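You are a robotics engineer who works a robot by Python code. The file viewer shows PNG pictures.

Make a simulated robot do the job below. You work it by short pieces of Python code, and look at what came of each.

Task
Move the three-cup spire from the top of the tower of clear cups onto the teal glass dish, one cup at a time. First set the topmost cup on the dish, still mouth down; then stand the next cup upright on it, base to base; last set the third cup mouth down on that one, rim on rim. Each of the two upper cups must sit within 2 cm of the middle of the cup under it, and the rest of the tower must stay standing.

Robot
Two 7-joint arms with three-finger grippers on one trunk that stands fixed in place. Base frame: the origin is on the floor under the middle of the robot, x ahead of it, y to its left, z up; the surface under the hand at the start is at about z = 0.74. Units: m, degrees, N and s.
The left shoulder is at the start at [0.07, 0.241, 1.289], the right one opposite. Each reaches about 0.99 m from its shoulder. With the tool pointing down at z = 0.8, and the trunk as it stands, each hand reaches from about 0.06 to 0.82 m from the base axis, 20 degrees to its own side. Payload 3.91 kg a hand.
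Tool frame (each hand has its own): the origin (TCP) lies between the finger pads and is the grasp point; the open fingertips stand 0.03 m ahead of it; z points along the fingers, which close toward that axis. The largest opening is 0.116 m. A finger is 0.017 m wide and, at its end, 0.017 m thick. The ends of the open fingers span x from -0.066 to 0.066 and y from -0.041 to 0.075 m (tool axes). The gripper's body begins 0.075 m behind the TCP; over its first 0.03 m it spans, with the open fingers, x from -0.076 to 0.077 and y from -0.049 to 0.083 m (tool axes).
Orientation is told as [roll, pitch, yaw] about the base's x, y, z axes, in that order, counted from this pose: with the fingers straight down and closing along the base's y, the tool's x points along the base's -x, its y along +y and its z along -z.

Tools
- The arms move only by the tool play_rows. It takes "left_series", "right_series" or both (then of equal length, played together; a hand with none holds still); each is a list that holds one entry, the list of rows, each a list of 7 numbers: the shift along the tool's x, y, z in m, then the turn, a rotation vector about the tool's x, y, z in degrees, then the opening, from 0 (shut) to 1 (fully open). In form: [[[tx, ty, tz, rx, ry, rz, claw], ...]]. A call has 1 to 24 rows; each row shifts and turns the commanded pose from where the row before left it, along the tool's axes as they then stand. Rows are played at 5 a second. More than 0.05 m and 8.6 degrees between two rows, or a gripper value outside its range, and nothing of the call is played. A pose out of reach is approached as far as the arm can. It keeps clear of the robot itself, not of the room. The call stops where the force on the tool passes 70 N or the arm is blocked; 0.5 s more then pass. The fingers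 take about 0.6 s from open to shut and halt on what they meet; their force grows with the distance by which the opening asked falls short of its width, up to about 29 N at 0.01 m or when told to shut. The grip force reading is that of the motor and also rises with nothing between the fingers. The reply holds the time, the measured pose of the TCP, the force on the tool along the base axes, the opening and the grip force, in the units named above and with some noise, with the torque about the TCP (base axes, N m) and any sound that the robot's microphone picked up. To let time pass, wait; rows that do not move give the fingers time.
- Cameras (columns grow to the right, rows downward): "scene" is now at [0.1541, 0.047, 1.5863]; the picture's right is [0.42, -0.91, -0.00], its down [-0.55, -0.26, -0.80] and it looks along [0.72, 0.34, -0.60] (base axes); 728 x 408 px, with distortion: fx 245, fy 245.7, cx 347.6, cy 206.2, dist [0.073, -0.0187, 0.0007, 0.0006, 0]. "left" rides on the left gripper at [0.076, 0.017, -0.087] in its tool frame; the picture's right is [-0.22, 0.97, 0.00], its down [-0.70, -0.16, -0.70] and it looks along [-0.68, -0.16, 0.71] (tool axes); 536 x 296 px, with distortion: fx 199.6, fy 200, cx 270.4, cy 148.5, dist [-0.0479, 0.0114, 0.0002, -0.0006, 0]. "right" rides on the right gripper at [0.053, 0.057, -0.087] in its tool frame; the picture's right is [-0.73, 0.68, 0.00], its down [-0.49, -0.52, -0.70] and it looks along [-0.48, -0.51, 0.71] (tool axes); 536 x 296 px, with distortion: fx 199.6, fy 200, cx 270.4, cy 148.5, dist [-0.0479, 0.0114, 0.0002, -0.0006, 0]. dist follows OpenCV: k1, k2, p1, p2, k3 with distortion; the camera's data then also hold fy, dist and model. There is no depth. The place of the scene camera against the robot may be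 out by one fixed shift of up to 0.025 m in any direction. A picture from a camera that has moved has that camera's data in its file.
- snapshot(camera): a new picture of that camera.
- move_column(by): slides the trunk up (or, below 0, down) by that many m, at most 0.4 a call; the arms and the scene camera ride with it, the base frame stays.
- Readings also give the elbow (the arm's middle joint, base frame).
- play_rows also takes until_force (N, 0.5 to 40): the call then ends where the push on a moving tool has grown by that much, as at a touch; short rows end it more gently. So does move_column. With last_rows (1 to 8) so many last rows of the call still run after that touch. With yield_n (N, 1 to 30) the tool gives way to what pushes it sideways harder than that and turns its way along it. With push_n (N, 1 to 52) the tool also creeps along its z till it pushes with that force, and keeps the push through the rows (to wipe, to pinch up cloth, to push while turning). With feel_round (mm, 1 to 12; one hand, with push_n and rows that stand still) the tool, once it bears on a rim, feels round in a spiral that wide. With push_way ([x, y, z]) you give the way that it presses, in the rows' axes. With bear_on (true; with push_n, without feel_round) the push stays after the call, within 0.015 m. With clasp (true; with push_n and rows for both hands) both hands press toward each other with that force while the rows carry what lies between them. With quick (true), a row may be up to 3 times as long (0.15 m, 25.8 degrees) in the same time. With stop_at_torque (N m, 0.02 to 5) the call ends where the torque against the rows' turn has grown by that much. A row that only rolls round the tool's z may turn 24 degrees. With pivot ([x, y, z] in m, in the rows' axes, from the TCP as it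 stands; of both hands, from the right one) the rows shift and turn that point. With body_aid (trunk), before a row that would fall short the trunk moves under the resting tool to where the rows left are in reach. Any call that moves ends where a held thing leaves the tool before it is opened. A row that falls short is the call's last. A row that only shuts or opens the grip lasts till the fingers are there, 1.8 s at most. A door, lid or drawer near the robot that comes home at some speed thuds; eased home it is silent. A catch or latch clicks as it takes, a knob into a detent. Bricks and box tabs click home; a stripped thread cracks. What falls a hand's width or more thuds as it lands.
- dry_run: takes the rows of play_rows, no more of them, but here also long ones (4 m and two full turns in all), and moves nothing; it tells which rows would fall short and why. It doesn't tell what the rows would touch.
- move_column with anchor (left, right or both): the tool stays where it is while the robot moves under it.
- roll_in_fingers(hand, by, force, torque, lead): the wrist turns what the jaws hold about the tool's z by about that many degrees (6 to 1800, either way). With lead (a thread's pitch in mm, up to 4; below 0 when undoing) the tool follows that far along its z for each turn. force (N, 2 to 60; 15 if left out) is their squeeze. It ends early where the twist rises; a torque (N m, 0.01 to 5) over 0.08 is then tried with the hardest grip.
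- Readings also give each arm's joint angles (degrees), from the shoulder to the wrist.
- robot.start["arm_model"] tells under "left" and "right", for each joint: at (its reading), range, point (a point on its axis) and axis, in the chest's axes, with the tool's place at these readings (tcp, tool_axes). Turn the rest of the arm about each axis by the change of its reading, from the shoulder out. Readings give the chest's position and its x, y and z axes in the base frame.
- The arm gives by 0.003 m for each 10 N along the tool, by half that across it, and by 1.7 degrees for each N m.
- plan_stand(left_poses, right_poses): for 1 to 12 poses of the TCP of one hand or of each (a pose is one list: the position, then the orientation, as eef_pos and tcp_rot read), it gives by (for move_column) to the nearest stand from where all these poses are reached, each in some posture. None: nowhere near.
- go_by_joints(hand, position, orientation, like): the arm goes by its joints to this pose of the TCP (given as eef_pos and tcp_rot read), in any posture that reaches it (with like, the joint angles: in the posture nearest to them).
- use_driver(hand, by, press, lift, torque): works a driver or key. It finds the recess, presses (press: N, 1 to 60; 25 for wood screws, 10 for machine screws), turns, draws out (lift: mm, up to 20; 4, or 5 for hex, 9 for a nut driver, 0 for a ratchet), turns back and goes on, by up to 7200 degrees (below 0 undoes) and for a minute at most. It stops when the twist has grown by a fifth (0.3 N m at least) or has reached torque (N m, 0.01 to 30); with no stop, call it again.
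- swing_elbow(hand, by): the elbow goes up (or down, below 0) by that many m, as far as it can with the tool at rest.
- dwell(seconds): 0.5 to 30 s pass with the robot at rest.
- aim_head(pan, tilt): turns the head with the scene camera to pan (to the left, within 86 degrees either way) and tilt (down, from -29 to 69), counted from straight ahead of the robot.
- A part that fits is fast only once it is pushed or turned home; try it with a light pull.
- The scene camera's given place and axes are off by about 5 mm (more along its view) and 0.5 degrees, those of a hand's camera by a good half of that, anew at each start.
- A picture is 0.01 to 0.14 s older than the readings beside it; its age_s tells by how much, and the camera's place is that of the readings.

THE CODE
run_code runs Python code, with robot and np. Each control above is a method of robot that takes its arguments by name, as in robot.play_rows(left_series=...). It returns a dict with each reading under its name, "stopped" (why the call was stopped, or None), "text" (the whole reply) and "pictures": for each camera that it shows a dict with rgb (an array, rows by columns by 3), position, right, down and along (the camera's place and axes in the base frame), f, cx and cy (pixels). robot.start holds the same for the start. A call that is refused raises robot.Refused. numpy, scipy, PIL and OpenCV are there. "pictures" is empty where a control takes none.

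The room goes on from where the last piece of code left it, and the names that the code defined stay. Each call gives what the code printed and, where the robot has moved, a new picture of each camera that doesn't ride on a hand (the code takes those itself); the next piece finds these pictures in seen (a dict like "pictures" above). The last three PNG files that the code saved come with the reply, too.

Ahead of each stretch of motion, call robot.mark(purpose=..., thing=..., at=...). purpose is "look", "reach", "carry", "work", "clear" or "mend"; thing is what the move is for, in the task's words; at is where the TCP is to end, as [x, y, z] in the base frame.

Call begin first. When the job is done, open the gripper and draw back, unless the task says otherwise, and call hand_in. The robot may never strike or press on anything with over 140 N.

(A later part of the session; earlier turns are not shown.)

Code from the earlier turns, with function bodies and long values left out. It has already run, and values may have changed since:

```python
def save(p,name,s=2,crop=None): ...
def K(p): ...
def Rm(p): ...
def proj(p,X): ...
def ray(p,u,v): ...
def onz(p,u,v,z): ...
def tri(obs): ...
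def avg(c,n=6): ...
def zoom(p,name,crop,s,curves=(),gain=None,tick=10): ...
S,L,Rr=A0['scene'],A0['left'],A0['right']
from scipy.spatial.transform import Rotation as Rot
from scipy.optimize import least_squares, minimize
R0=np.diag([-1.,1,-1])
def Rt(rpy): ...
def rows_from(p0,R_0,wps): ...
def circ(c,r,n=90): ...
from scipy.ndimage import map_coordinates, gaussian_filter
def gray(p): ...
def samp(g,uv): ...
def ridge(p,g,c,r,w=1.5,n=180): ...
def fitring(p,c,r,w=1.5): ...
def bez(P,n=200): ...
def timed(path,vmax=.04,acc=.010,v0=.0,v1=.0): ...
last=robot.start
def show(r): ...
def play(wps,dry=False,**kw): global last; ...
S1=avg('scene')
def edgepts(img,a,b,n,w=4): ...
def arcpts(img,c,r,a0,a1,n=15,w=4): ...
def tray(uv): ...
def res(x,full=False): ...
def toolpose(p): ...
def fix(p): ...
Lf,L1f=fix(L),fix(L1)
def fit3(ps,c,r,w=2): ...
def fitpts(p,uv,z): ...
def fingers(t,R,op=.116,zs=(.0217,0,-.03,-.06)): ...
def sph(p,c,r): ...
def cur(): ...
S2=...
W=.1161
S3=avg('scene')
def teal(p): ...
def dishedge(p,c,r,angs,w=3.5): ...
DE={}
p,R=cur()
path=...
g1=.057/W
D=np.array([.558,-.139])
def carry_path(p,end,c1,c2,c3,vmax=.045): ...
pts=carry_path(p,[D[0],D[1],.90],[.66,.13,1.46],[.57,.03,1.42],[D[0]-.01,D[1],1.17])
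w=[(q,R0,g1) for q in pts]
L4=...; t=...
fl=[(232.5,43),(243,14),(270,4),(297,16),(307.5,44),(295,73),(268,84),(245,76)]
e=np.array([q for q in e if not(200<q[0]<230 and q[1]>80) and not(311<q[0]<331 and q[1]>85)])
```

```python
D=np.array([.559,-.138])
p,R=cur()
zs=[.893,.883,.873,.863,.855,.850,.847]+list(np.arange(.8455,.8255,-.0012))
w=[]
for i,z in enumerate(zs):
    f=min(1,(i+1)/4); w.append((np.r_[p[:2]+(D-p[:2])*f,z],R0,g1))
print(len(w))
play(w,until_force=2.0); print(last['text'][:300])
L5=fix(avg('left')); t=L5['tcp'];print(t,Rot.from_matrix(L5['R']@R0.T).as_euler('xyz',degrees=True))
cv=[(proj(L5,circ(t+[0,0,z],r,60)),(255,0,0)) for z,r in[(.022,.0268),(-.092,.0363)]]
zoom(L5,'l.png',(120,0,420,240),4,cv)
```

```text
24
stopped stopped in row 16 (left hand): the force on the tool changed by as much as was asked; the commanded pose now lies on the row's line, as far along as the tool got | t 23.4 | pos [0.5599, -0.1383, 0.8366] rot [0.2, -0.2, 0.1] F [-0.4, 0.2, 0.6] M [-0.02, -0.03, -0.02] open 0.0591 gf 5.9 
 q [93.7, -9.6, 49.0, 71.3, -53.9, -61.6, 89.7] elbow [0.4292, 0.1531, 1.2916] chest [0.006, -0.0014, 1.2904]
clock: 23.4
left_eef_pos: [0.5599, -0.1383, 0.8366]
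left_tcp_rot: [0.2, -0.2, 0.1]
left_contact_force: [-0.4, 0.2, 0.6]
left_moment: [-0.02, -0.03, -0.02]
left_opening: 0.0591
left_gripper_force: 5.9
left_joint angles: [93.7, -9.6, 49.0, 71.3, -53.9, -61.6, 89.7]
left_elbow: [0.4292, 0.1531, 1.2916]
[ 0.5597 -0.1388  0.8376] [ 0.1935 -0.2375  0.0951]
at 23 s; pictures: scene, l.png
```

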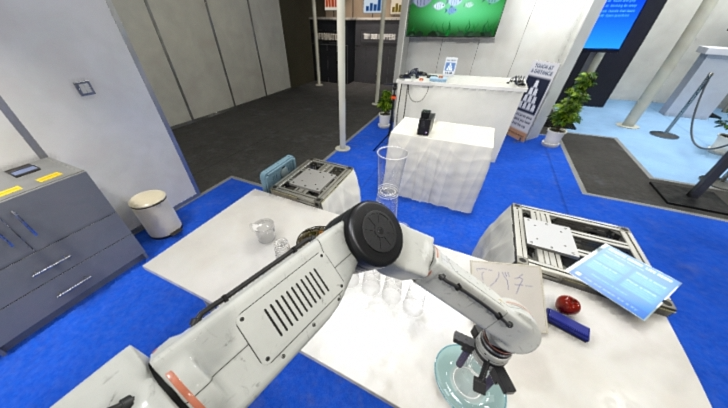

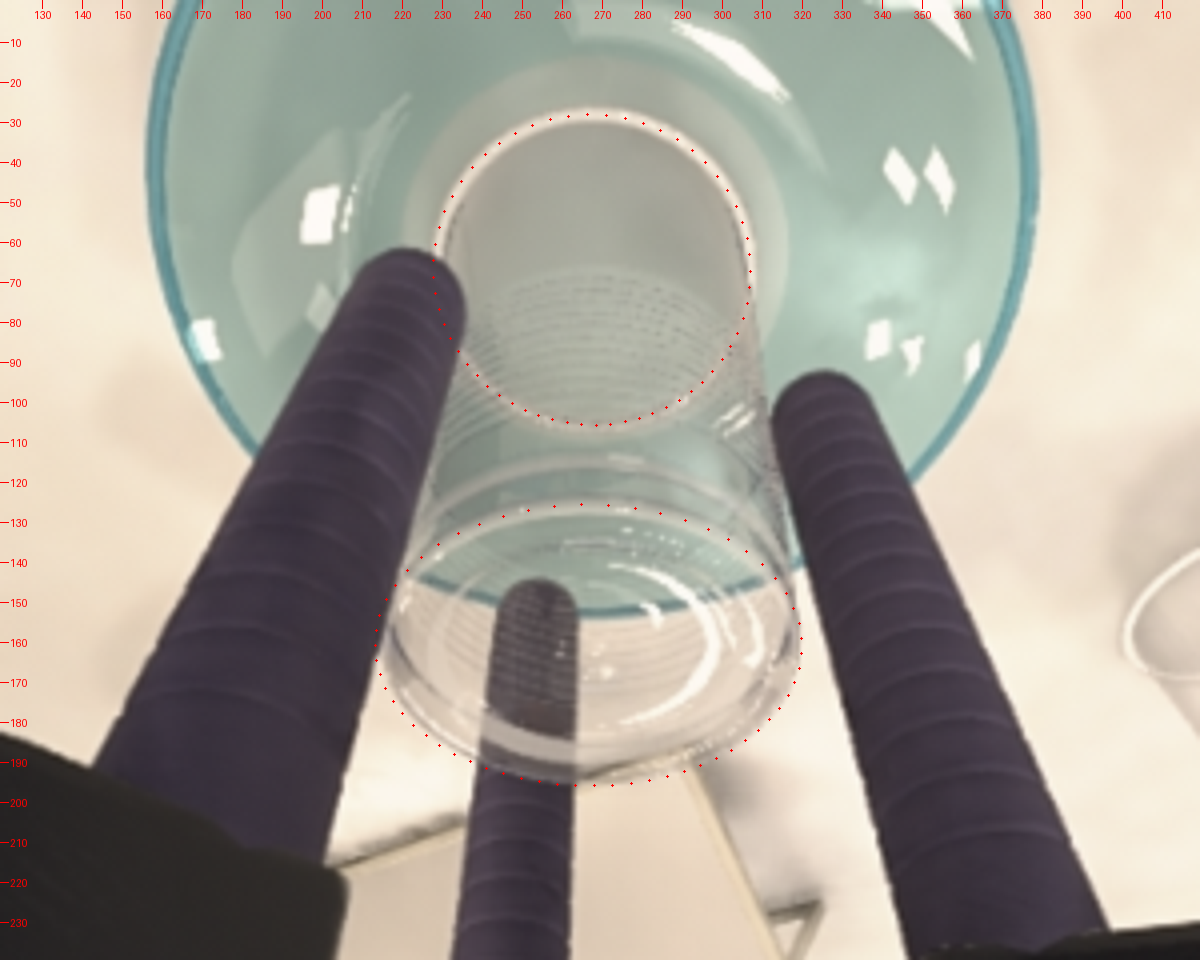

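```python
p,R=cur(); P1=p.copy()
robot.mark(purpose='clear',thing='topmost cup, now on the dish',at=[float(p[0]),float(p[1]),.92])
pts,fr=timed(bez([p,[p[0],p[1],.92]]),vmax=.03,acc=.008)
w=[(p,R,o/W) for o in(.061,.066,.074,.082)]+[(q,R0,(.088+.012*f)/W) for q,f in zip(pts,fr)]
play(w)
L6=fix(avg('left')); print(L6['tcp'])
x,sc=fitring(L6,np.array([.5597,-.1385,.746]),.0363,2); print('placed rim',x,sc)
cv=[(proj(L6,circ([.5597,-.1385,z],r,60)),(255,0,0)) for z,r in[(.8595,.0265),(.746,.0363)]]
zoom(L6,'l0.png',(180,0,360,160),6,cv)
p,R=cur()
path=bez([p,[p[0],p[1],1.15],[.55,0,1.38],[.64,.11,1.42],[.7214,.1918,1.42],[.7214,.1918,1.36]])
pts,fr=timed(path,vmax=.047,acc=.010); print(len(pts)); print(np.c_[pts,np.linalg.norm(pts[:,:2]-[.7214,.1918],axis=1)])
w=[(q,R0,min(1,(.1+.04*f)/W)) for q,f in zip(pts,fr)]; t=play(w,dry=True); print(t)
```

```text
stopped None | t 26.3 | pos [0.5597, -0.1378, 0.9188] rot [-0.1, 0.0, -0.4] F [1.0, 0.4, -0.9] M [-0.03, 0.06, 0.01] open 0.0994 gf 0.0 
 q [102.6, -6.3, 52.9, 78.3, -48.3, -66.1, 90.8] elbow [0.4292, 0.174, 1.353] chest [0.0059, -0.0014, 1.2907]
[ 0.5597 -0.1364  0.9194]
placed rim [ 0.5602 -0.136   0.0369] 24.416728273237844
20
[[ 0.5597 -0.1364  0.9249  0.3659]
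 [ 0.5596 -0.136   0.9398  0.3655]
 [ 0.5596 -0.1345  0.9641  0.3642]
 [ 0.5595 -0.1306  0.9976  0.3607]
 [ 0.5597 -0.1229  1.0398  0.3538]
 [ 0.5606 -0.1116  1.0839  0.3434]
 [ 0.5623 -0.0974  1.1272  0.3301]
 [ 0.5653 -0.0803  1.1694  0.3137]
 [ 0.5699 -0.0604  1.2101  0.2942]
 [ 0.5765 -0.0378  1.2491  0.2715]
 [ 0.5855 -0.0123  1.2859  0.2452]
 [ 0.5976  0.0158  1.3196  0.2152]
 [ 0.6131  0.0466  1.3494  0.1811]
 [ 0.6326  0.0798  1.3738  0.143 ]
 [ 0.6563  0.1146  1.391   0.101 ]
 [ 0.6821  0.148   1.3978  0.0589]
 [ 0.7038  0.1731  1.3929  0.0257]
 [ 0.7172  0.1875  1.3791  0.0061]
 [ 0.7211  0.1915  1.3655  0.0004]
 [ 0.7214  0.1918  1.36    0.    ]]
every row is in reach
at 26 s; pictures: scene, l0.png
```

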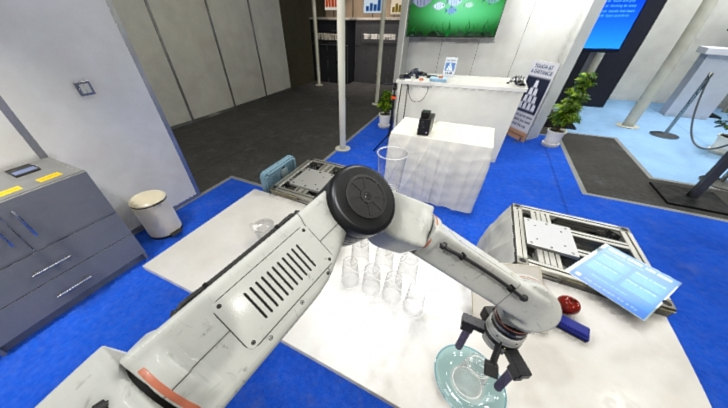

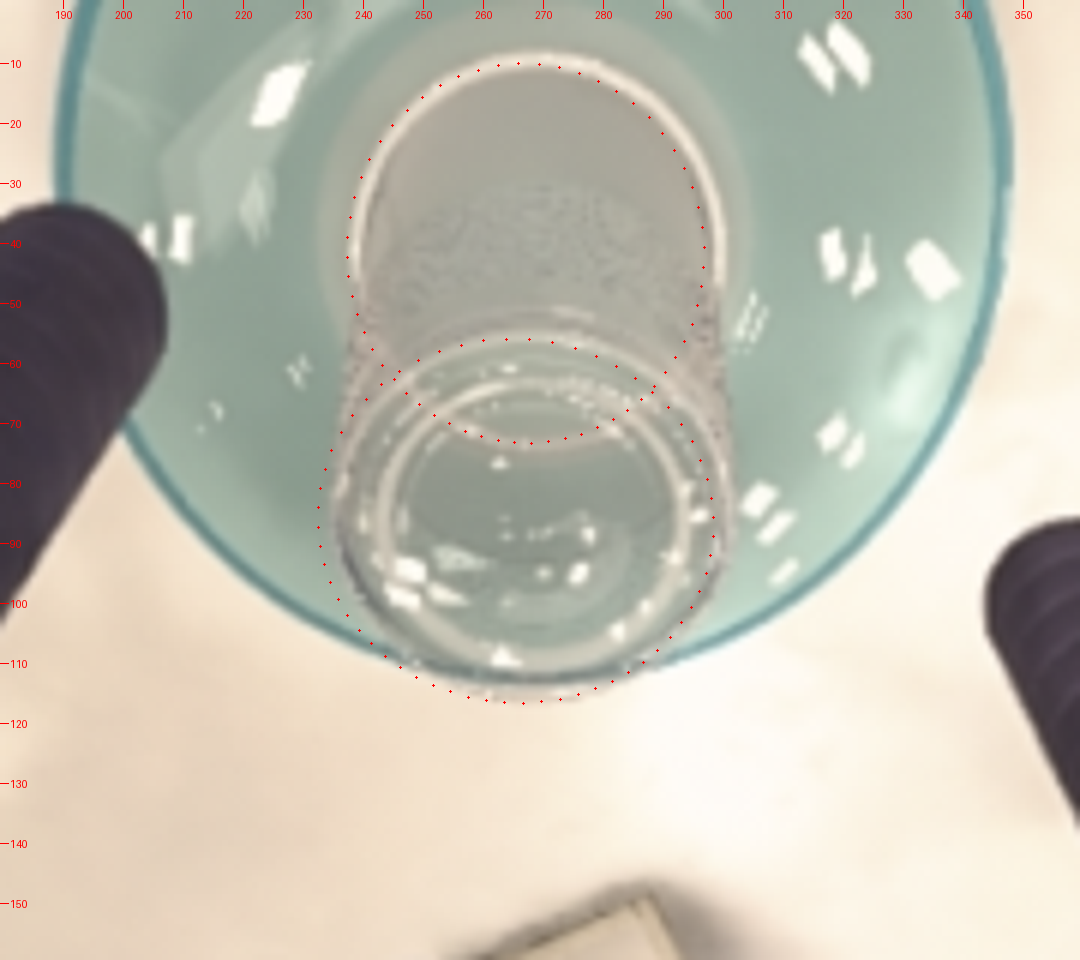

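```python
def cur():
    p=robot.snapshot(camera='left')['pictures']['left']; t,R=toolpose(p)
    if np.degrees(Rot.from_matrix(R@R0.T).magnitude())<.6: R=R0
    return t,R
robot.mark(purpose='reach',thing='second cup of the spire (upright)',at=[.7214,.1918,1.31])
path=bez([p,[p[0],p[1],1.15],[.55,0,1.38],[.64,.11,1.42],[.7214,.1918,1.43],[.7214,.1918,1.352]])
pts,fr=timed(path,vmax=.047,acc=.010)
w=[(q,R0,min(1,(.1+.04*f)/W)) for q,f in zip(pts,fr)]
play(w)
L7=fix(avg('left'));S7=avg('scene'); print(L7['tcp'])
x,sc=fitring(L7,np.array([.7214,.1918,1.3165]),.0367,3); print('rim',x,sc)
print(fit3([L7],[x[0],x[1],1.3165],x[2],3))
cv=[(proj(L7,circ([.7214,.1918,z],r,60)),(255,0,0)) for z,r in[(1.3165,.0367),(1.202,.0265),(1.087,.0367)]]
zoom(L7,'l.png',(180,0,360,160),6,cv); save(S7,'s.png',3,(320,80,560,408))
```

```text
stopped None | t 31.4 | pos [0.7221, 0.1903, 1.349] rot [-0.2, 0.2, -0.4] F [0.6, -0.7, 0.4] M [0.01, 0.03, 0.0] open 0.1145 gf 0.1 
 q [126.8, 19.8, 60.9, 52.5, -10.4, -124.5, 70.1] elbow [0.3668, 0.3386, 1.4961] chest [0.0047, 0.001, 1.2895]
[0.7214 0.1906 1.3513]
rim [0.7204 0.1911 0.0352] 40.774190686088204
(array([0.7203, 0.1912, 1.3165, 0.0352]), np.float64(40.775694133852))
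at 31 s; pictures: scene, l.png, s.png
```

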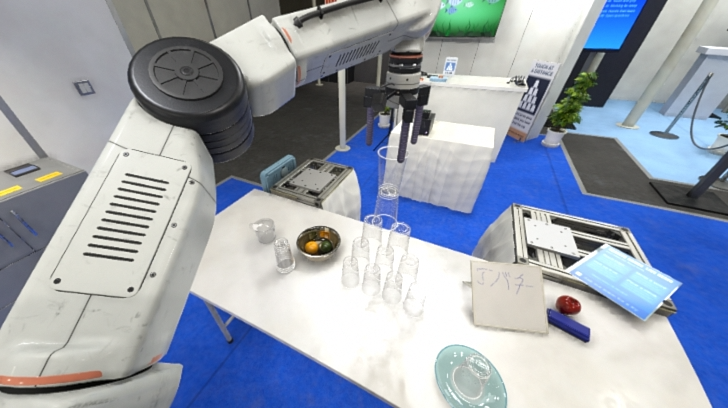

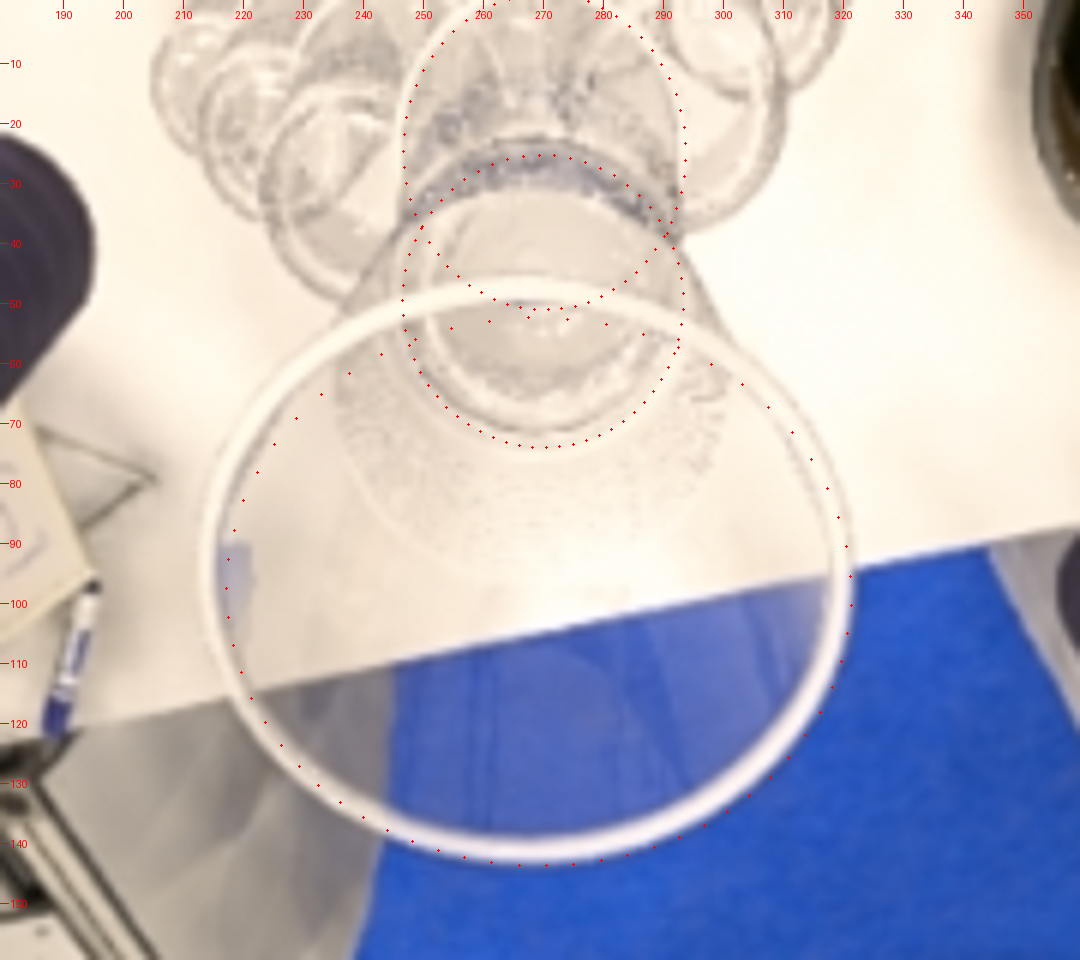

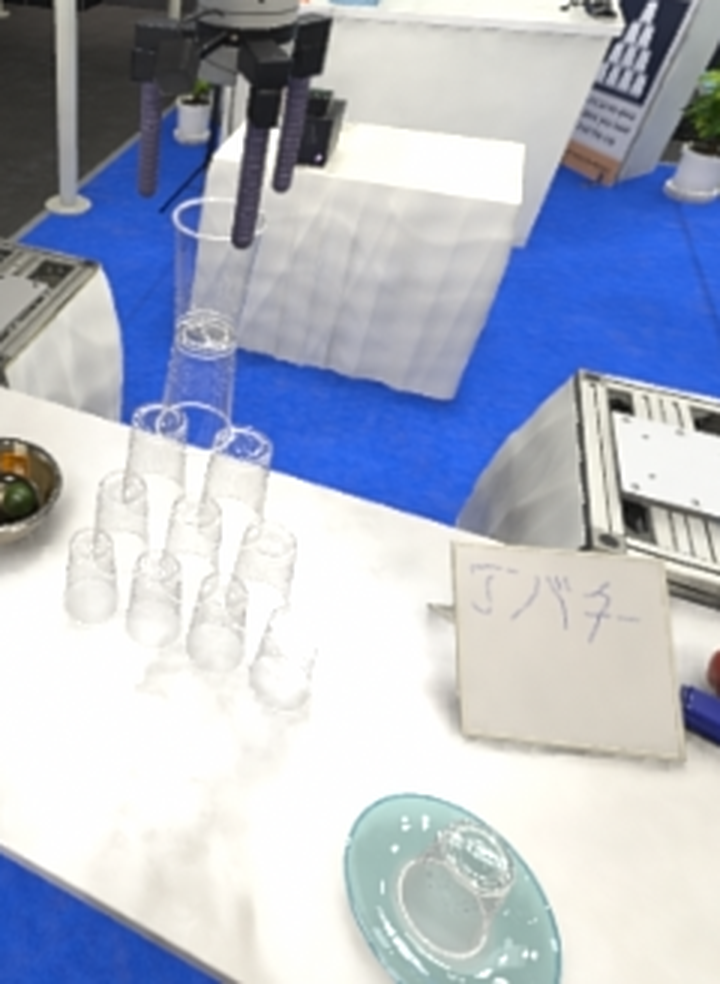

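```python
def ringpts(p,c,r,w=4,n=72,thr=4,sig=.9):
    g=gaussian_filter(gray(p),sig); uv=proj(p,circ(c,r,n)); t=np.roll(uv,-1,0)-np.roll(uv,1,0); t/=np.linalg.norm(t,axis=1)[:,None]; nn=np.c_[t[:,1],-t[:,0]]
    o=np.arange(-w,w+.01,.1); out=[]
    for q,m in zip(uv,nn):
        f=lambda d:samp(g,q+(o+d)[:,None]*m)
        s=f(0)-.5*(f(2.5)+f(-2.5)); i=s.argmax()
        if s[i]>thr and 0<i<len(o)-1: out.append(q+o[i]*m)
    return np.array(out)
man=[(214.2,95),(230,62),(267,47.5),(302,60),(319.5,95),(306,126),(267,141.3),(232,128.5)]
x,_=fitpts(L7,man,1.3165); e=ringpts(L7,[x[0],x[1],1.3165],x[2],w=2.5)
for z in(1.314,1.3165,1.319): print(z,len(e),fitpts(L7,e,z),fitpts(L7,man,z))
print(fitpts(L7,[(268.5,23.3),(246.3,47),(292,48),(269,71.5),(253,30),(285,31)],1.202))
print(L7['tcp'],Rot.from_matrix(L7['R']@R0.T).as_euler('xyz',degrees=True))
for s in (S,S1,S2,S3,S7): print(fitring(dict(s,position=S['position'],right=S['right'],down=S['down'],along=S['along']),np.array([.7247,.1882,1.322]),.0374))
```

```text
1.314 71 (array([0.7199, 0.1902, 0.0376]), np.float64(0.00017621522046457207)) (array([0.7198, 0.1905, 0.0372]), np.float64(0.0002226761561008723))
1.3165 71 (array([0.7184, 0.1906, 0.0368]), np.float64(0.00017270805371959563)) (array([0.7183, 0.191 , 0.0365]), np.float64(0.00021824428916273383))
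1.319 71 (array([0.717 , 0.191 , 0.0361]), np.float64(0.00016920088697462522)) (array([0.7168, 0.1914, 0.0357]), np.float64(0.00021381242222458756))
(array([0.7187, 0.1913, 0.0257]), np.float64(0.00020769157897745528))
[0.7214 0.1906 1.3513] [-0.1995  0.365  -0.3491]
(array([0.7247, 0.1882, 0.0374]), np.float64(31.65271529475937))
(array([0.7247, 0.1889, 0.0374]), np.float64(32.01492636844136))
(array([0.7253, 0.1891, 0.0376]), np.float64(31.511763949136302))
(array([0.7221, 0.1887, 0.0362]), np.float64(28.097798024241442))
(array([0.7187, 0.1854, 0.0378]), np.float64(28.075897005286905))
at 31 s; pictures: none, as the robot has not moved
```

```python
def cur():
    p=robot.snapshot(camera='left')['pictures']['left']; t,R=toolpose(p)
    R=Rot.from_matrix([R,Rt(last['left_tcp_rot'])]).mean().as_matrix()
    return t,R
p,R=cur()
G2=np.array([.7187,.1908,1.307])
pts,fr=timed(bez([p,G2]),vmax=.018,acc=.006)
w=[(q,R0,(W+(.090-W)*(i+1)/len(pts))/W) for i,q in enumerate(pts)]+[(G2,R0,o/W) for o in(.083,.079,.0755,.072,.072,.072)]
play(w)
L8=fix(avg('left'));S8=avg('scene'); t=L8['tcp'];print(t,Rot.from_matrix(L8['R']@R0.T).as_euler('xyz',degrees=True))
cv=[(proj(L8,circ(t+[0,0,z],r,60)),(255,0,0)) for z,r in[(.0095,.0368),(-.105,.0257),(-.22,.0368)]]
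zoom(L8,'l.png',(120,0,420,240),4,cv); zoom(S8,'s.png',(340,80,460,325),4)
```

```text
stopped None | t 34.2 | pos [0.7213, 0.1916, 1.3066] rot [0.0, 0.0, 0.1] F [0.3, 0.1, 0.1] M [0.02, -0.02, -0.01] open 0.0746 gf 9.2 
 q [125.0, 23.1, 61.2, 59.8, -16.9, -117.2, 69.5] elbow [0.3681, 0.3602, 1.4786] chest [0.0047, 0.0011, 1.2895]
[0.7213 0.1903 1.3065] [0.0025 0.006  0.0908]
at 34 s; pictures: scene, l.png, s.png
```

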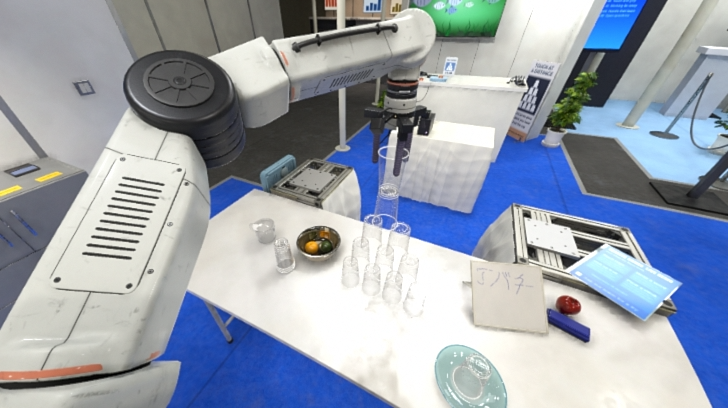

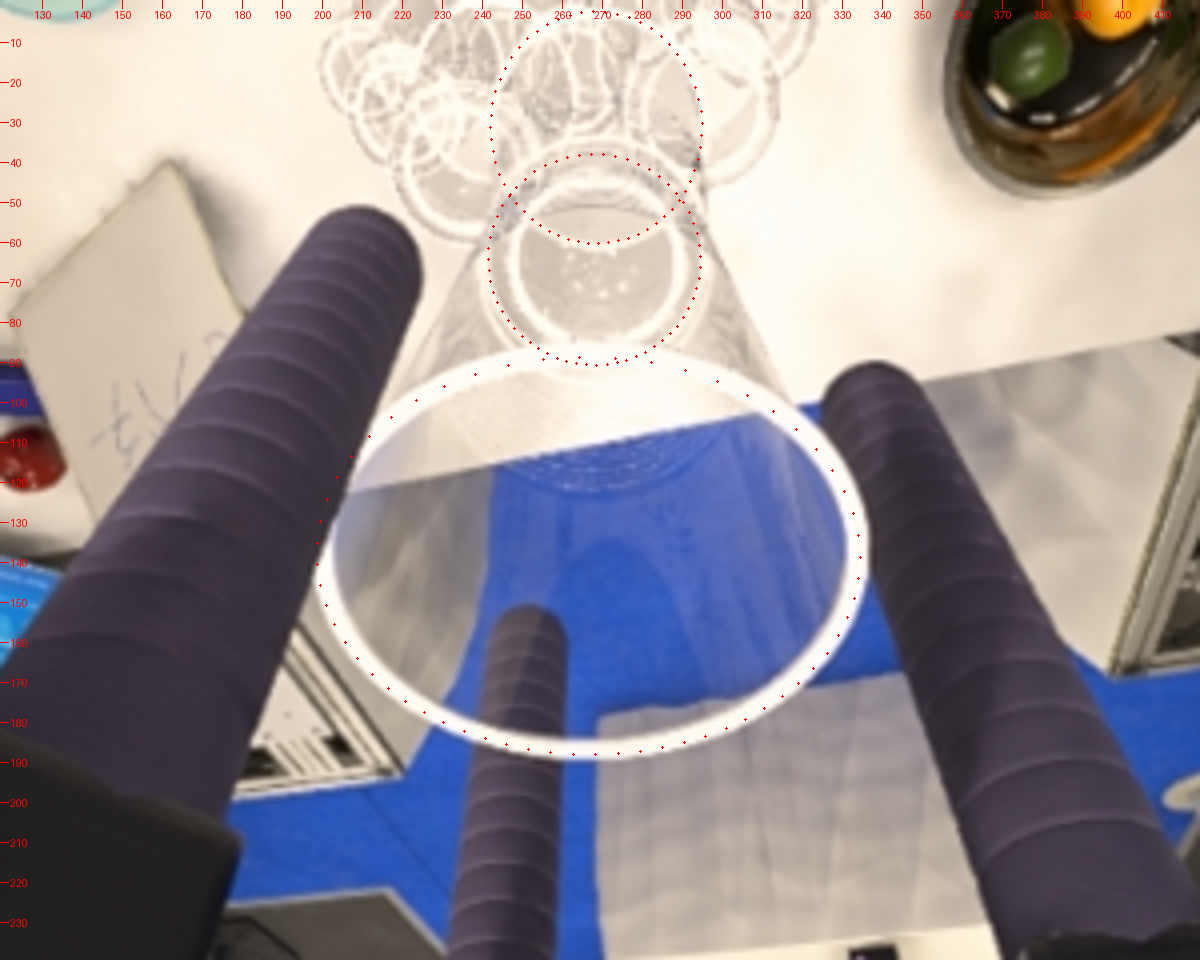

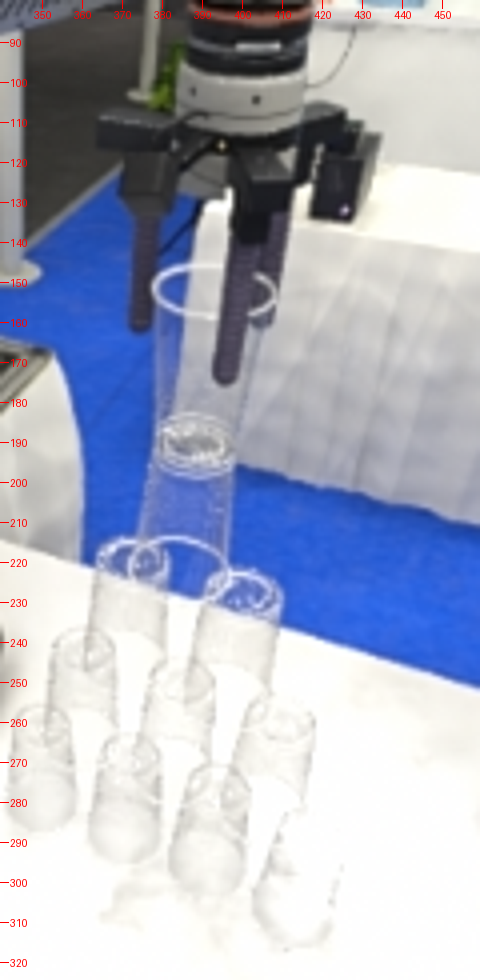

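```python
g2=.072/W
p,R=cur(); D=np.array([.560,-.1372])
pts=carry_path(p,[D[0],D[1],.998],[.66,.13,1.375],[.58,.0,1.34],[D[0]-.005,D[1],1.17]); print(len(pts)); print(np.c_[pts,np.linalg.norm(pts[:,:2]-p[:2],axis=1)])
w=[(q,R0,g2) for q in pts]; t=play(w,dry=True); print(t)
if t.startswith('every'):
    robot.mark(purpose='carry',thing='second cup, upright, onto the first cup base to base',at=[.560,-.137,.965])
    play(w)
    L9=fix(avg('left'));S9=avg('scene'); t=L9['tcp'];print(t,Rot.from_matrix(L9['R']@R0.T).as_euler('xyz',degrees=True))
    cv=[(proj(L9,circ(t+[0,0,z],r,60)),(255,0,0)) for z,r in[(.0085,.0368),(-.105,.0257)]]+[(proj(L9,circ([*D,z],r,60)),(0,0,255)) for z,r in[(.8595,.0265),(.746,.0368)]]
    zoom(L9,'l.png',(190,0,350,200),6,cv); zoom(L9,'l2.png',(225,0,315,110),10); zoom(S9,'s.png',(410,270,560,408),6)
```

```text
21
[[ 0.7213  0.1903  1.3085  0.    ]
 [ 0.7213  0.1903  1.3135  0.    ]
 [ 0.7213  0.1903  1.3228  0.    ]
 [ 0.7175  0.1863  1.338   0.0056]
 [ 0.7043  0.1709  1.3496  0.0258]
 [ 0.6857  0.1466  1.3527  0.0564]
 [ 0.6646  0.1154  1.3473  0.094 ]
 [ 0.6435  0.0808  1.334   0.1343]
 [ 0.6252  0.0472  1.3151  0.1724]
 [ 0.6094  0.0151  1.2919  0.2079]
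 [ 0.5961 -0.0151  1.2648  0.2406]
 [ 0.5849 -0.043   1.2345  0.2703]
 [ 0.576  -0.0682  1.2012  0.2966]
 [ 0.5691 -0.0904  1.1654  0.3194]
 [ 0.5641 -0.109   1.1273  0.3381]
 [ 0.5611 -0.1228  1.0897  0.3517]
 [ 0.5598 -0.1309  1.0577  0.3596]
 [ 0.5595 -0.1351  1.0322  0.3634]
 [ 0.5596 -0.1367  1.0137  0.3648]
 [ 0.5599 -0.1372  1.0023  0.3651]
 [ 0.56   -0.1372  0.998   0.3651]]
every row is in reach
stopped None | t 39.5 | pos [0.5599, -0.135, 0.9979] rot [0.1, 0.0, 0.1] F [0.4, 0.2, -0.2] M [-0.01, 0.02, 0.02] open 0.0746 gf 8.3 
 q [110.2, -4.1, 56.5, 81.7, -41.8, -71.9, 92.3] elbow [0.422, 0.1875, 1.3989] chest [0.0044, -0.0004, 1.2895]
[ 0.5587 -0.1357  0.9977] [0.1149 0.1    0.1252]
at 40 s; pictures: scene, l.png, l2.png, s.png
```

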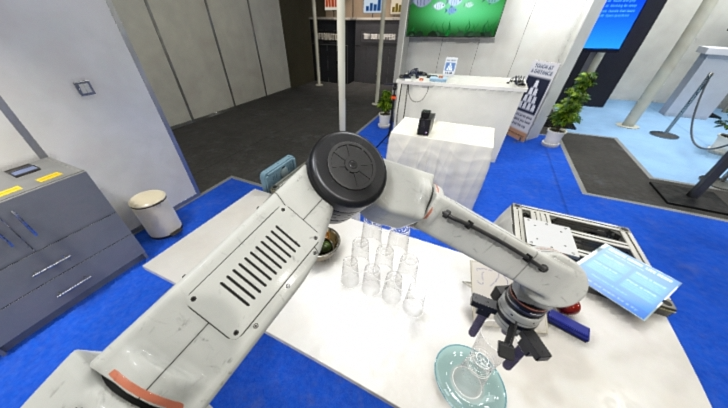

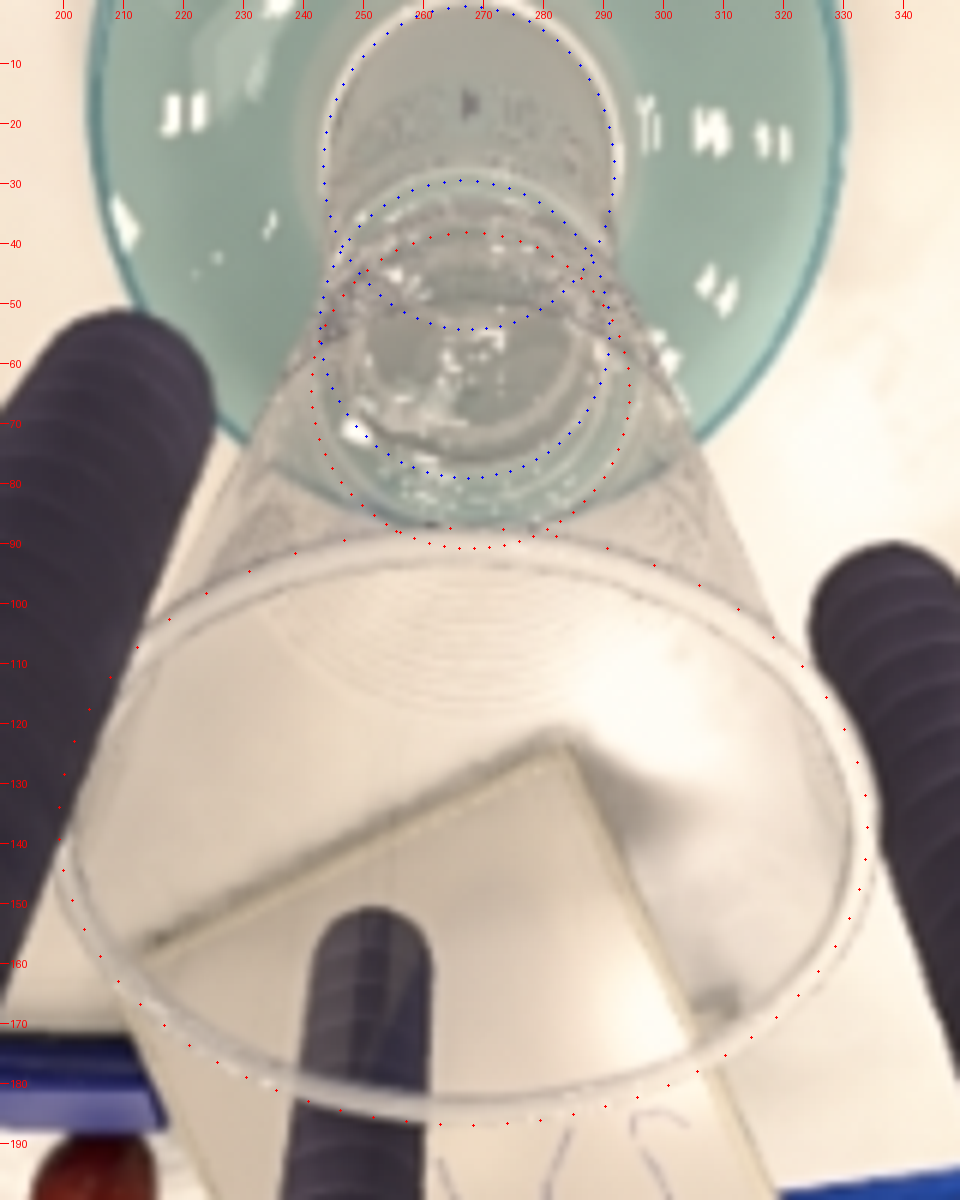

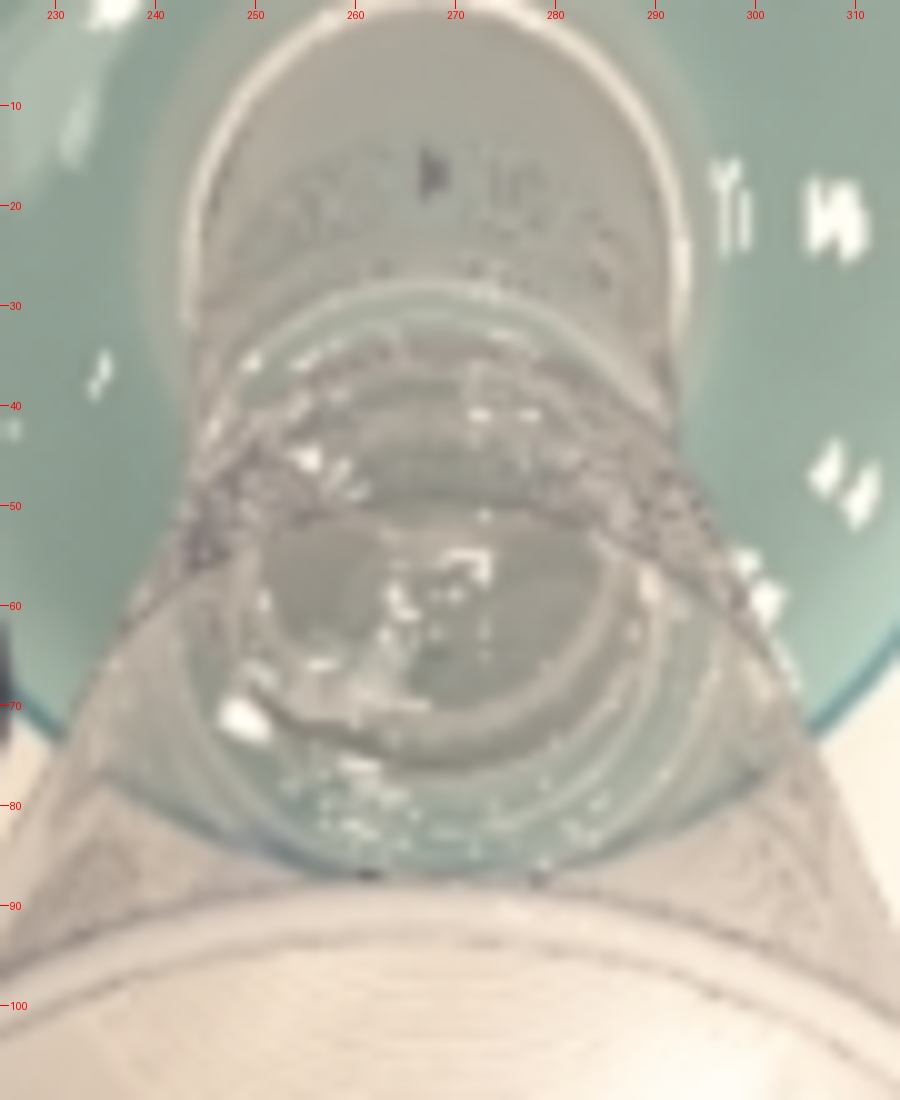

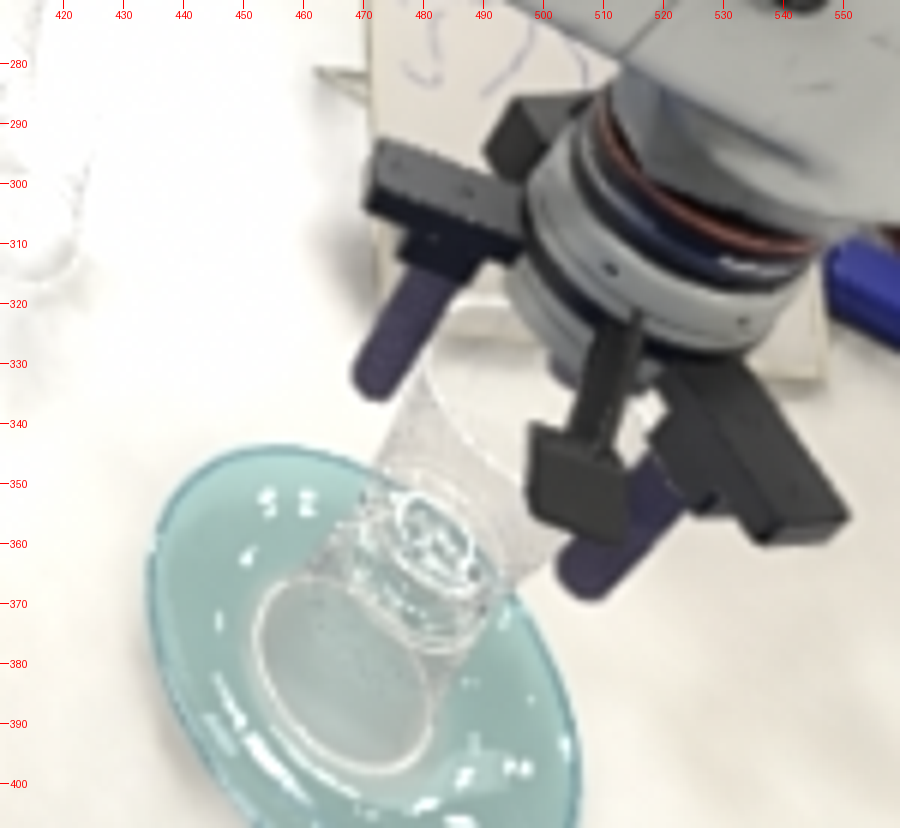

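```python
zoom(L8,'a.png',(190,20,350,200),7,gain=(120,255))
zoom(L9,'b.png',(190,20,350,200),7,gain=(120,255))
zoom(L9,'c.png',(230,20,310,100),12,gain=(125,205),tick=5)
```

```text
at 40 s; pictures: a.png, b.png, c.png
```

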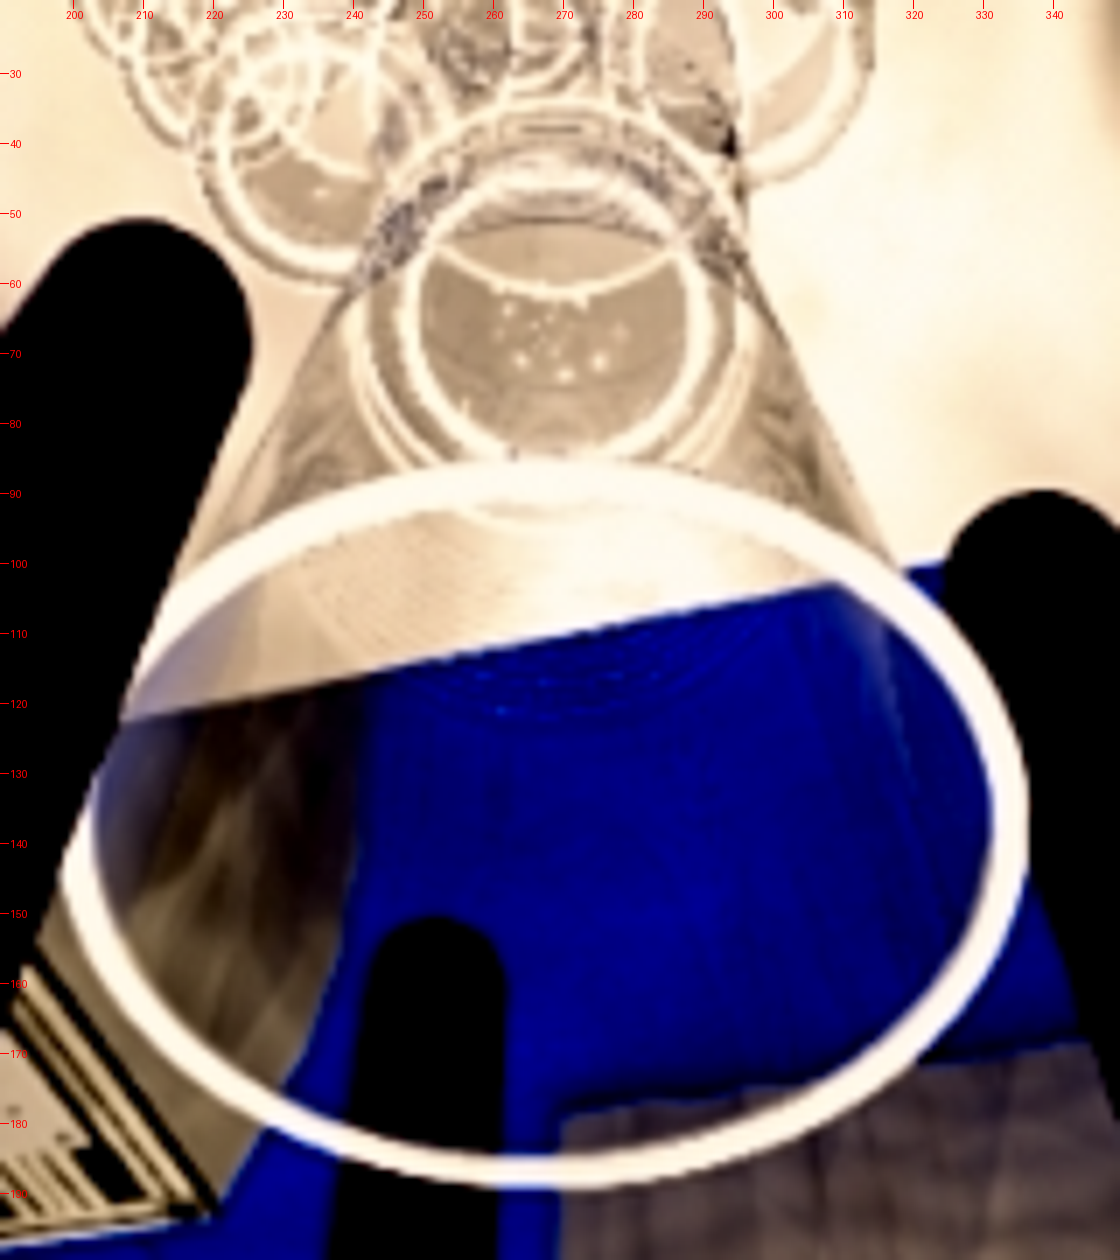

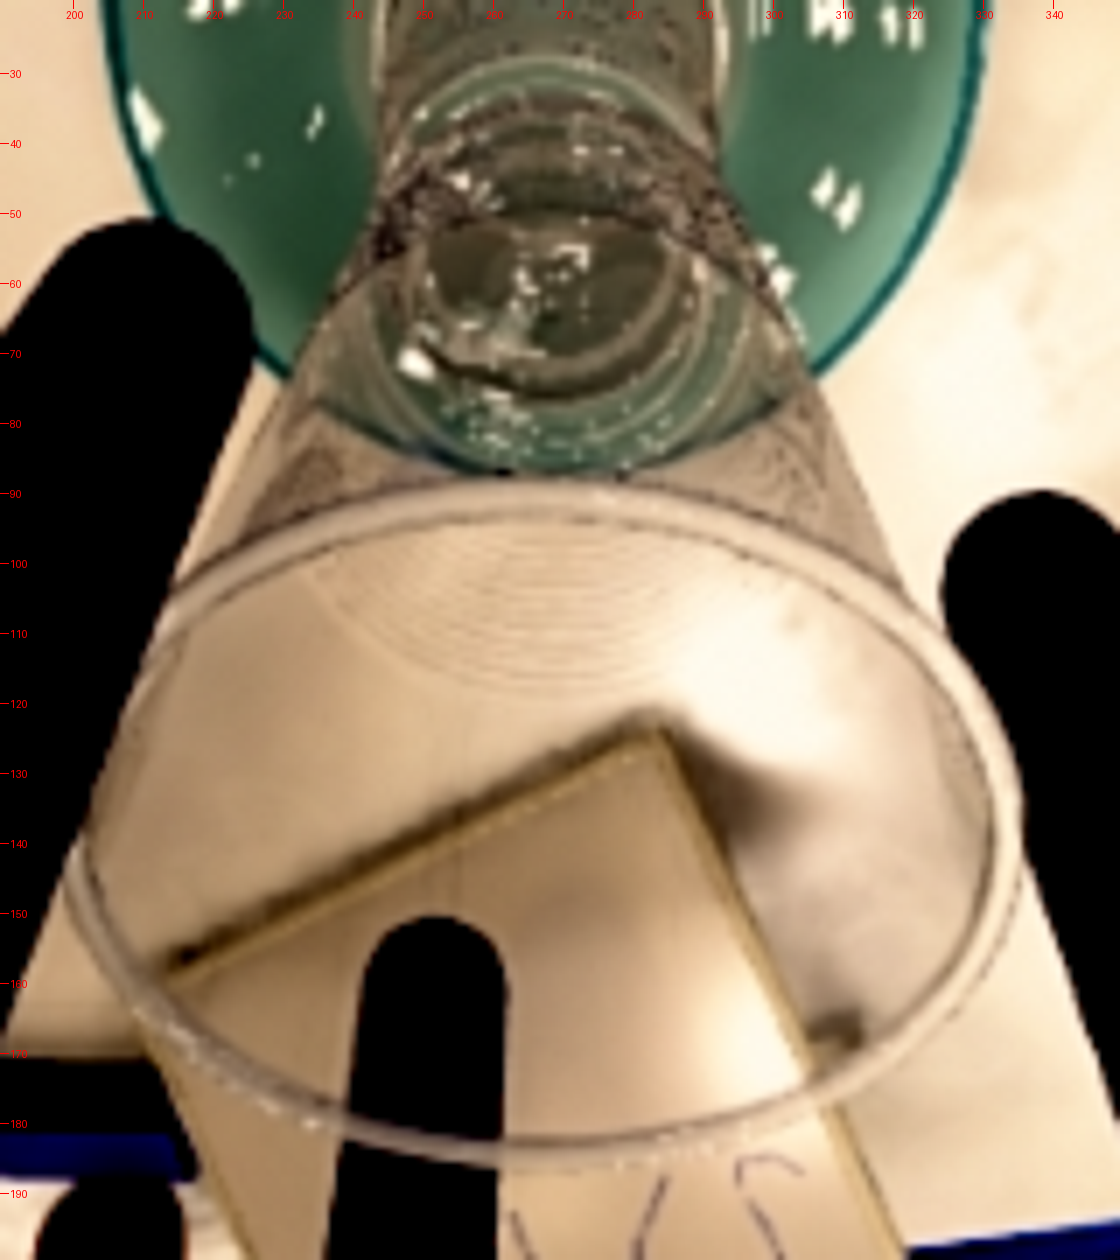

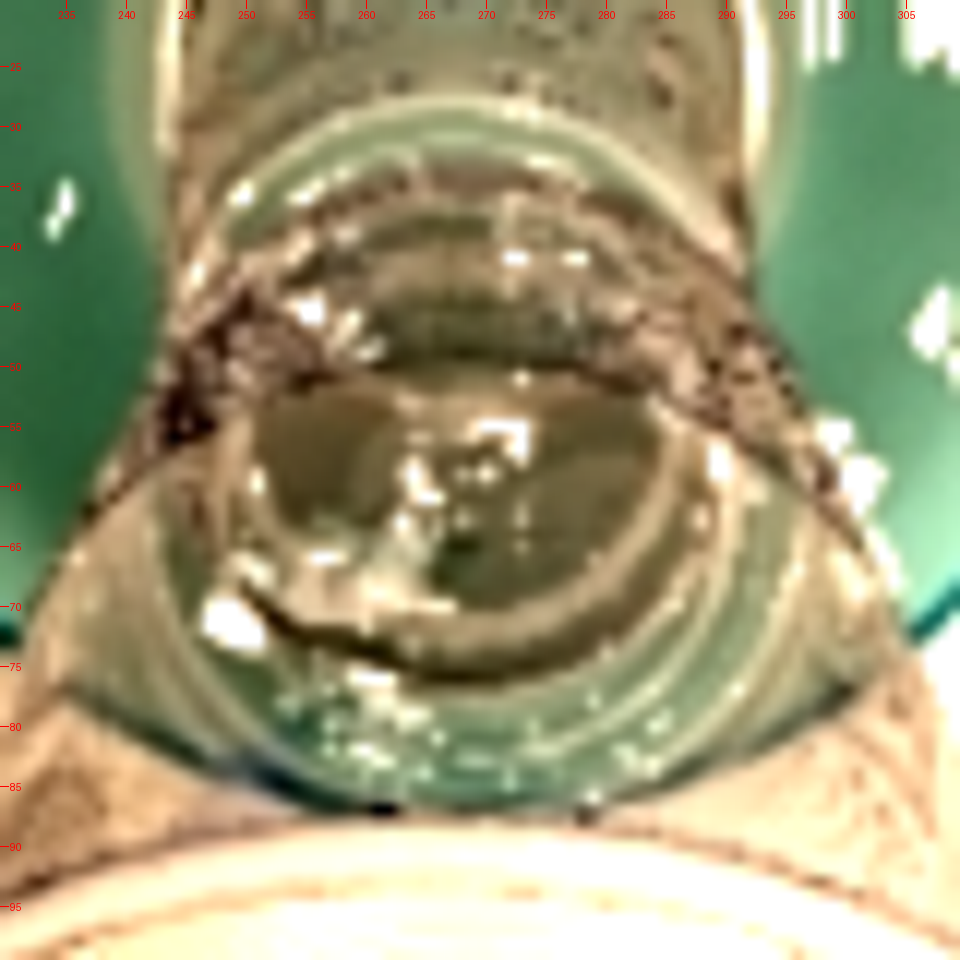

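```python
def circ3(c,n,r,m=720):
    n=n/np.linalg.norm(n);a=np.cross([0,1,0],n);a/=np.linalg.norm(a);b=np.cross(n,a);t=np.linspace(0,2*np.pi,m,endpoint=False)[:,None]
    return c+r*(np.cos(t)*a+np.sin(t)*b)
def cres(p,uv,c,n,r):
    Dd=np.array([ray(p,*q) for q in uv]); s=((c-p['position'])@n)/(Dd@n); X=p['position']+Dd*s[:,None]
    d=X-c; rr=np.linalg.norm(d,axis=1); Y=c+d/rr[:,None]*r
    return np.sign(rr-r)*np.linalg.norm(proj(p,Y)-np.array(uv),axis=1)
def fitcup(p,rimuv,footuv,up=True):
    t=p['tcp']
    def f(x):
        n=np.array([x[3],x[4],1]);n/=np.linalg.norm(n);c=t+x[:3]
        o=[cres(p,rimuv,c,n,.0366)]
        if footuv is not None: o.append(cres(p,footuv,c-n*.1135,n,x[5]))
        return np.r_[np.concatenate(o),(x[5]-.02)/.001]
    s=least_squares(f,[0,0,.009,0,0,.02],x_scale=.001); x=s.x
    n=np.array([x[3],x[4],1]);n/=np.linalg.norm(n)
    print('rim c',x[:3],'tilt',np.degrees(x[3:5]),'rf',x[5],'base',x[:3]-n*.1135,'res',np.std(s.fun)); return x[:3],n
r9=[(267,90.5),(240,95),(220,104.5),(300,96.3),(320,109),(333.3,137),(325,161),(300,178.5),(268,184.3),(235,179.8),(212,165),(200.8,143)]
r8=[(268,88),(240,93),(220,102.8),(300,93.7),(320,106.5),(333.7,136),(326,162),(300,181),(268,187),(235,182),(212,166.5),(200.8,143)]
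f8=[(268,44.5),(248,65),(289,65),(255,80.5),(282,80.5),(254,50),(282,49.5)]
f9=[(290,61),(287.5,72),(281,79.3),(274,82),(268,41),(248.5,61),(260,80.5)]
fitcup(L8,r8,None);fitcup(L8,r8,f8);fitcup(L9,r9,None);c9,n9=fitcup(L9,r9,f9)
e=ringpts(L9,[.5587,-.1365,.746],.0368,w=2,thr=8); e=e[(e[:,1]<32)&(e[:,1]>1)]; print('cup1 rim',len(e),fitpts(L9,e,.746))
print('cup1 foot',fitpts(L9,[(268,72),(280,67.5),(285.5,56),(249.8,56),(254,66)],.860),'outer',fitpts(L9,[(267,28),(255,32),(280,31.5),(246.5,42),(288,41),(268,78)],.855))
print(L9['tcp'])
```

```text
rim c [0.0003 0.0005 0.0085] tilt [-0.4529  1.4912] rf 0.02 base [ 0.0012 -0.0025 -0.1049] res 0.31558474014143867
rim c [-0.0001  0.0004  0.0091] tilt [0.1365 0.123 ] rf 0.019977280909107088 base [-0.0004  0.0002 -0.1044] res 0.4811294478223153
rim c [0.0008 0.0001 0.0079] tilt [2.5138 0.5536] rf 0.02 base [-0.0042 -0.001  -0.1055] res 0.2644173712016517
rim c [ 0.0009 -0.0001  0.0078] tilt [ 1.9266 -0.8222] rf 0.020178926000570908 base [-0.003   0.0016 -0.1056] res 0.5246547303394768
cup1 rim 31 (array([ 0.5591, -0.1363,  0.0374]), np.float64(0.00030246122774511613))
cup1 foot (array([ 0.5583, -0.1361,  0.0197]), np.float64(0.00017801772057546276)) outer (array([ 0.5603, -0.1365,  0.0268]), np.float64(0.00032620291634440914))
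[ 0.5587 -0.1357  0.9977]
at 40 s; pictures: none, as the robot has not moved
```

```python
p,R=cur()
ax=np.cross(n9,[0,0,1]); Rc=Rot.from_rotvec(ax/np.linalg.norm(ax)*np.arcsin(np.linalg.norm(ax)))
boff=Rc.apply(c9-n9*.1135); C1=np.array([.5588,-.1362,.860]); T2=C1-boff; print(boff,T2)
dz=[.027,.020,.014,.009,.006]+list(np.arange(.0048,-.007,-.001))
w=[]
for i,d in enumerate(dz):
    f=min(1,(i+1)/4); w.append((np.r_[p[:2]+(T2[:2]-p[:2])*f,T2[2]+d],Rot.from_rotvec(Rc.as_rotvec()*f).as_matrix()@R,g2))
play(w,until_force=1.8)
L10=fix(avg('left'));S10=avg('scene'); t=L10['tcp'];print(t,Rot.from_matrix(L10['R']@R0.T).as_euler('xyz',degrees=True))
cv=[(proj(L10,circ([*C1[:2],z],r,60)),(255,0,0)) for z,r in[(.860,.02),(.746,.037),(.9735,.0366)]]
zoom(L10,'l.png',(190,0,350,200),6,cv); zoom(L10,'l2.png',(225,0,315,110),10); zoom(S10,'s.png',(410,270,560,408),6)
```

```text
[ 0.0006  0.0001 -0.1057] [ 0.5582 -0.1363  0.9657]
stopped stopped in row 14 (left hand): the force on the tool changed by as much as was asked; the commanded pose now lies on the row's line, as far along as the tool got | t 42.9 | pos [0.5611, -0.1384, 0.9646] rot [-0.9, -2.0, 0.0] F [0.4, -0.7, 0.6] M [-0.01, 0.0, 0.04] open 0.0746 gf 8.2 
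 q [107.8, -4.7, 54.7, 82.3, -47.7, -66.7, 93.2] elbow [0.4217, 0.1824, 1.3833] chest [0.0044, -0.0005, 1.2895]
[ 0.5613 -0.1377  0.9652] [-0.8947 -2.0258  0.1095]
at 43 s; pictures: scene, l.png, l2.png, s.png
```

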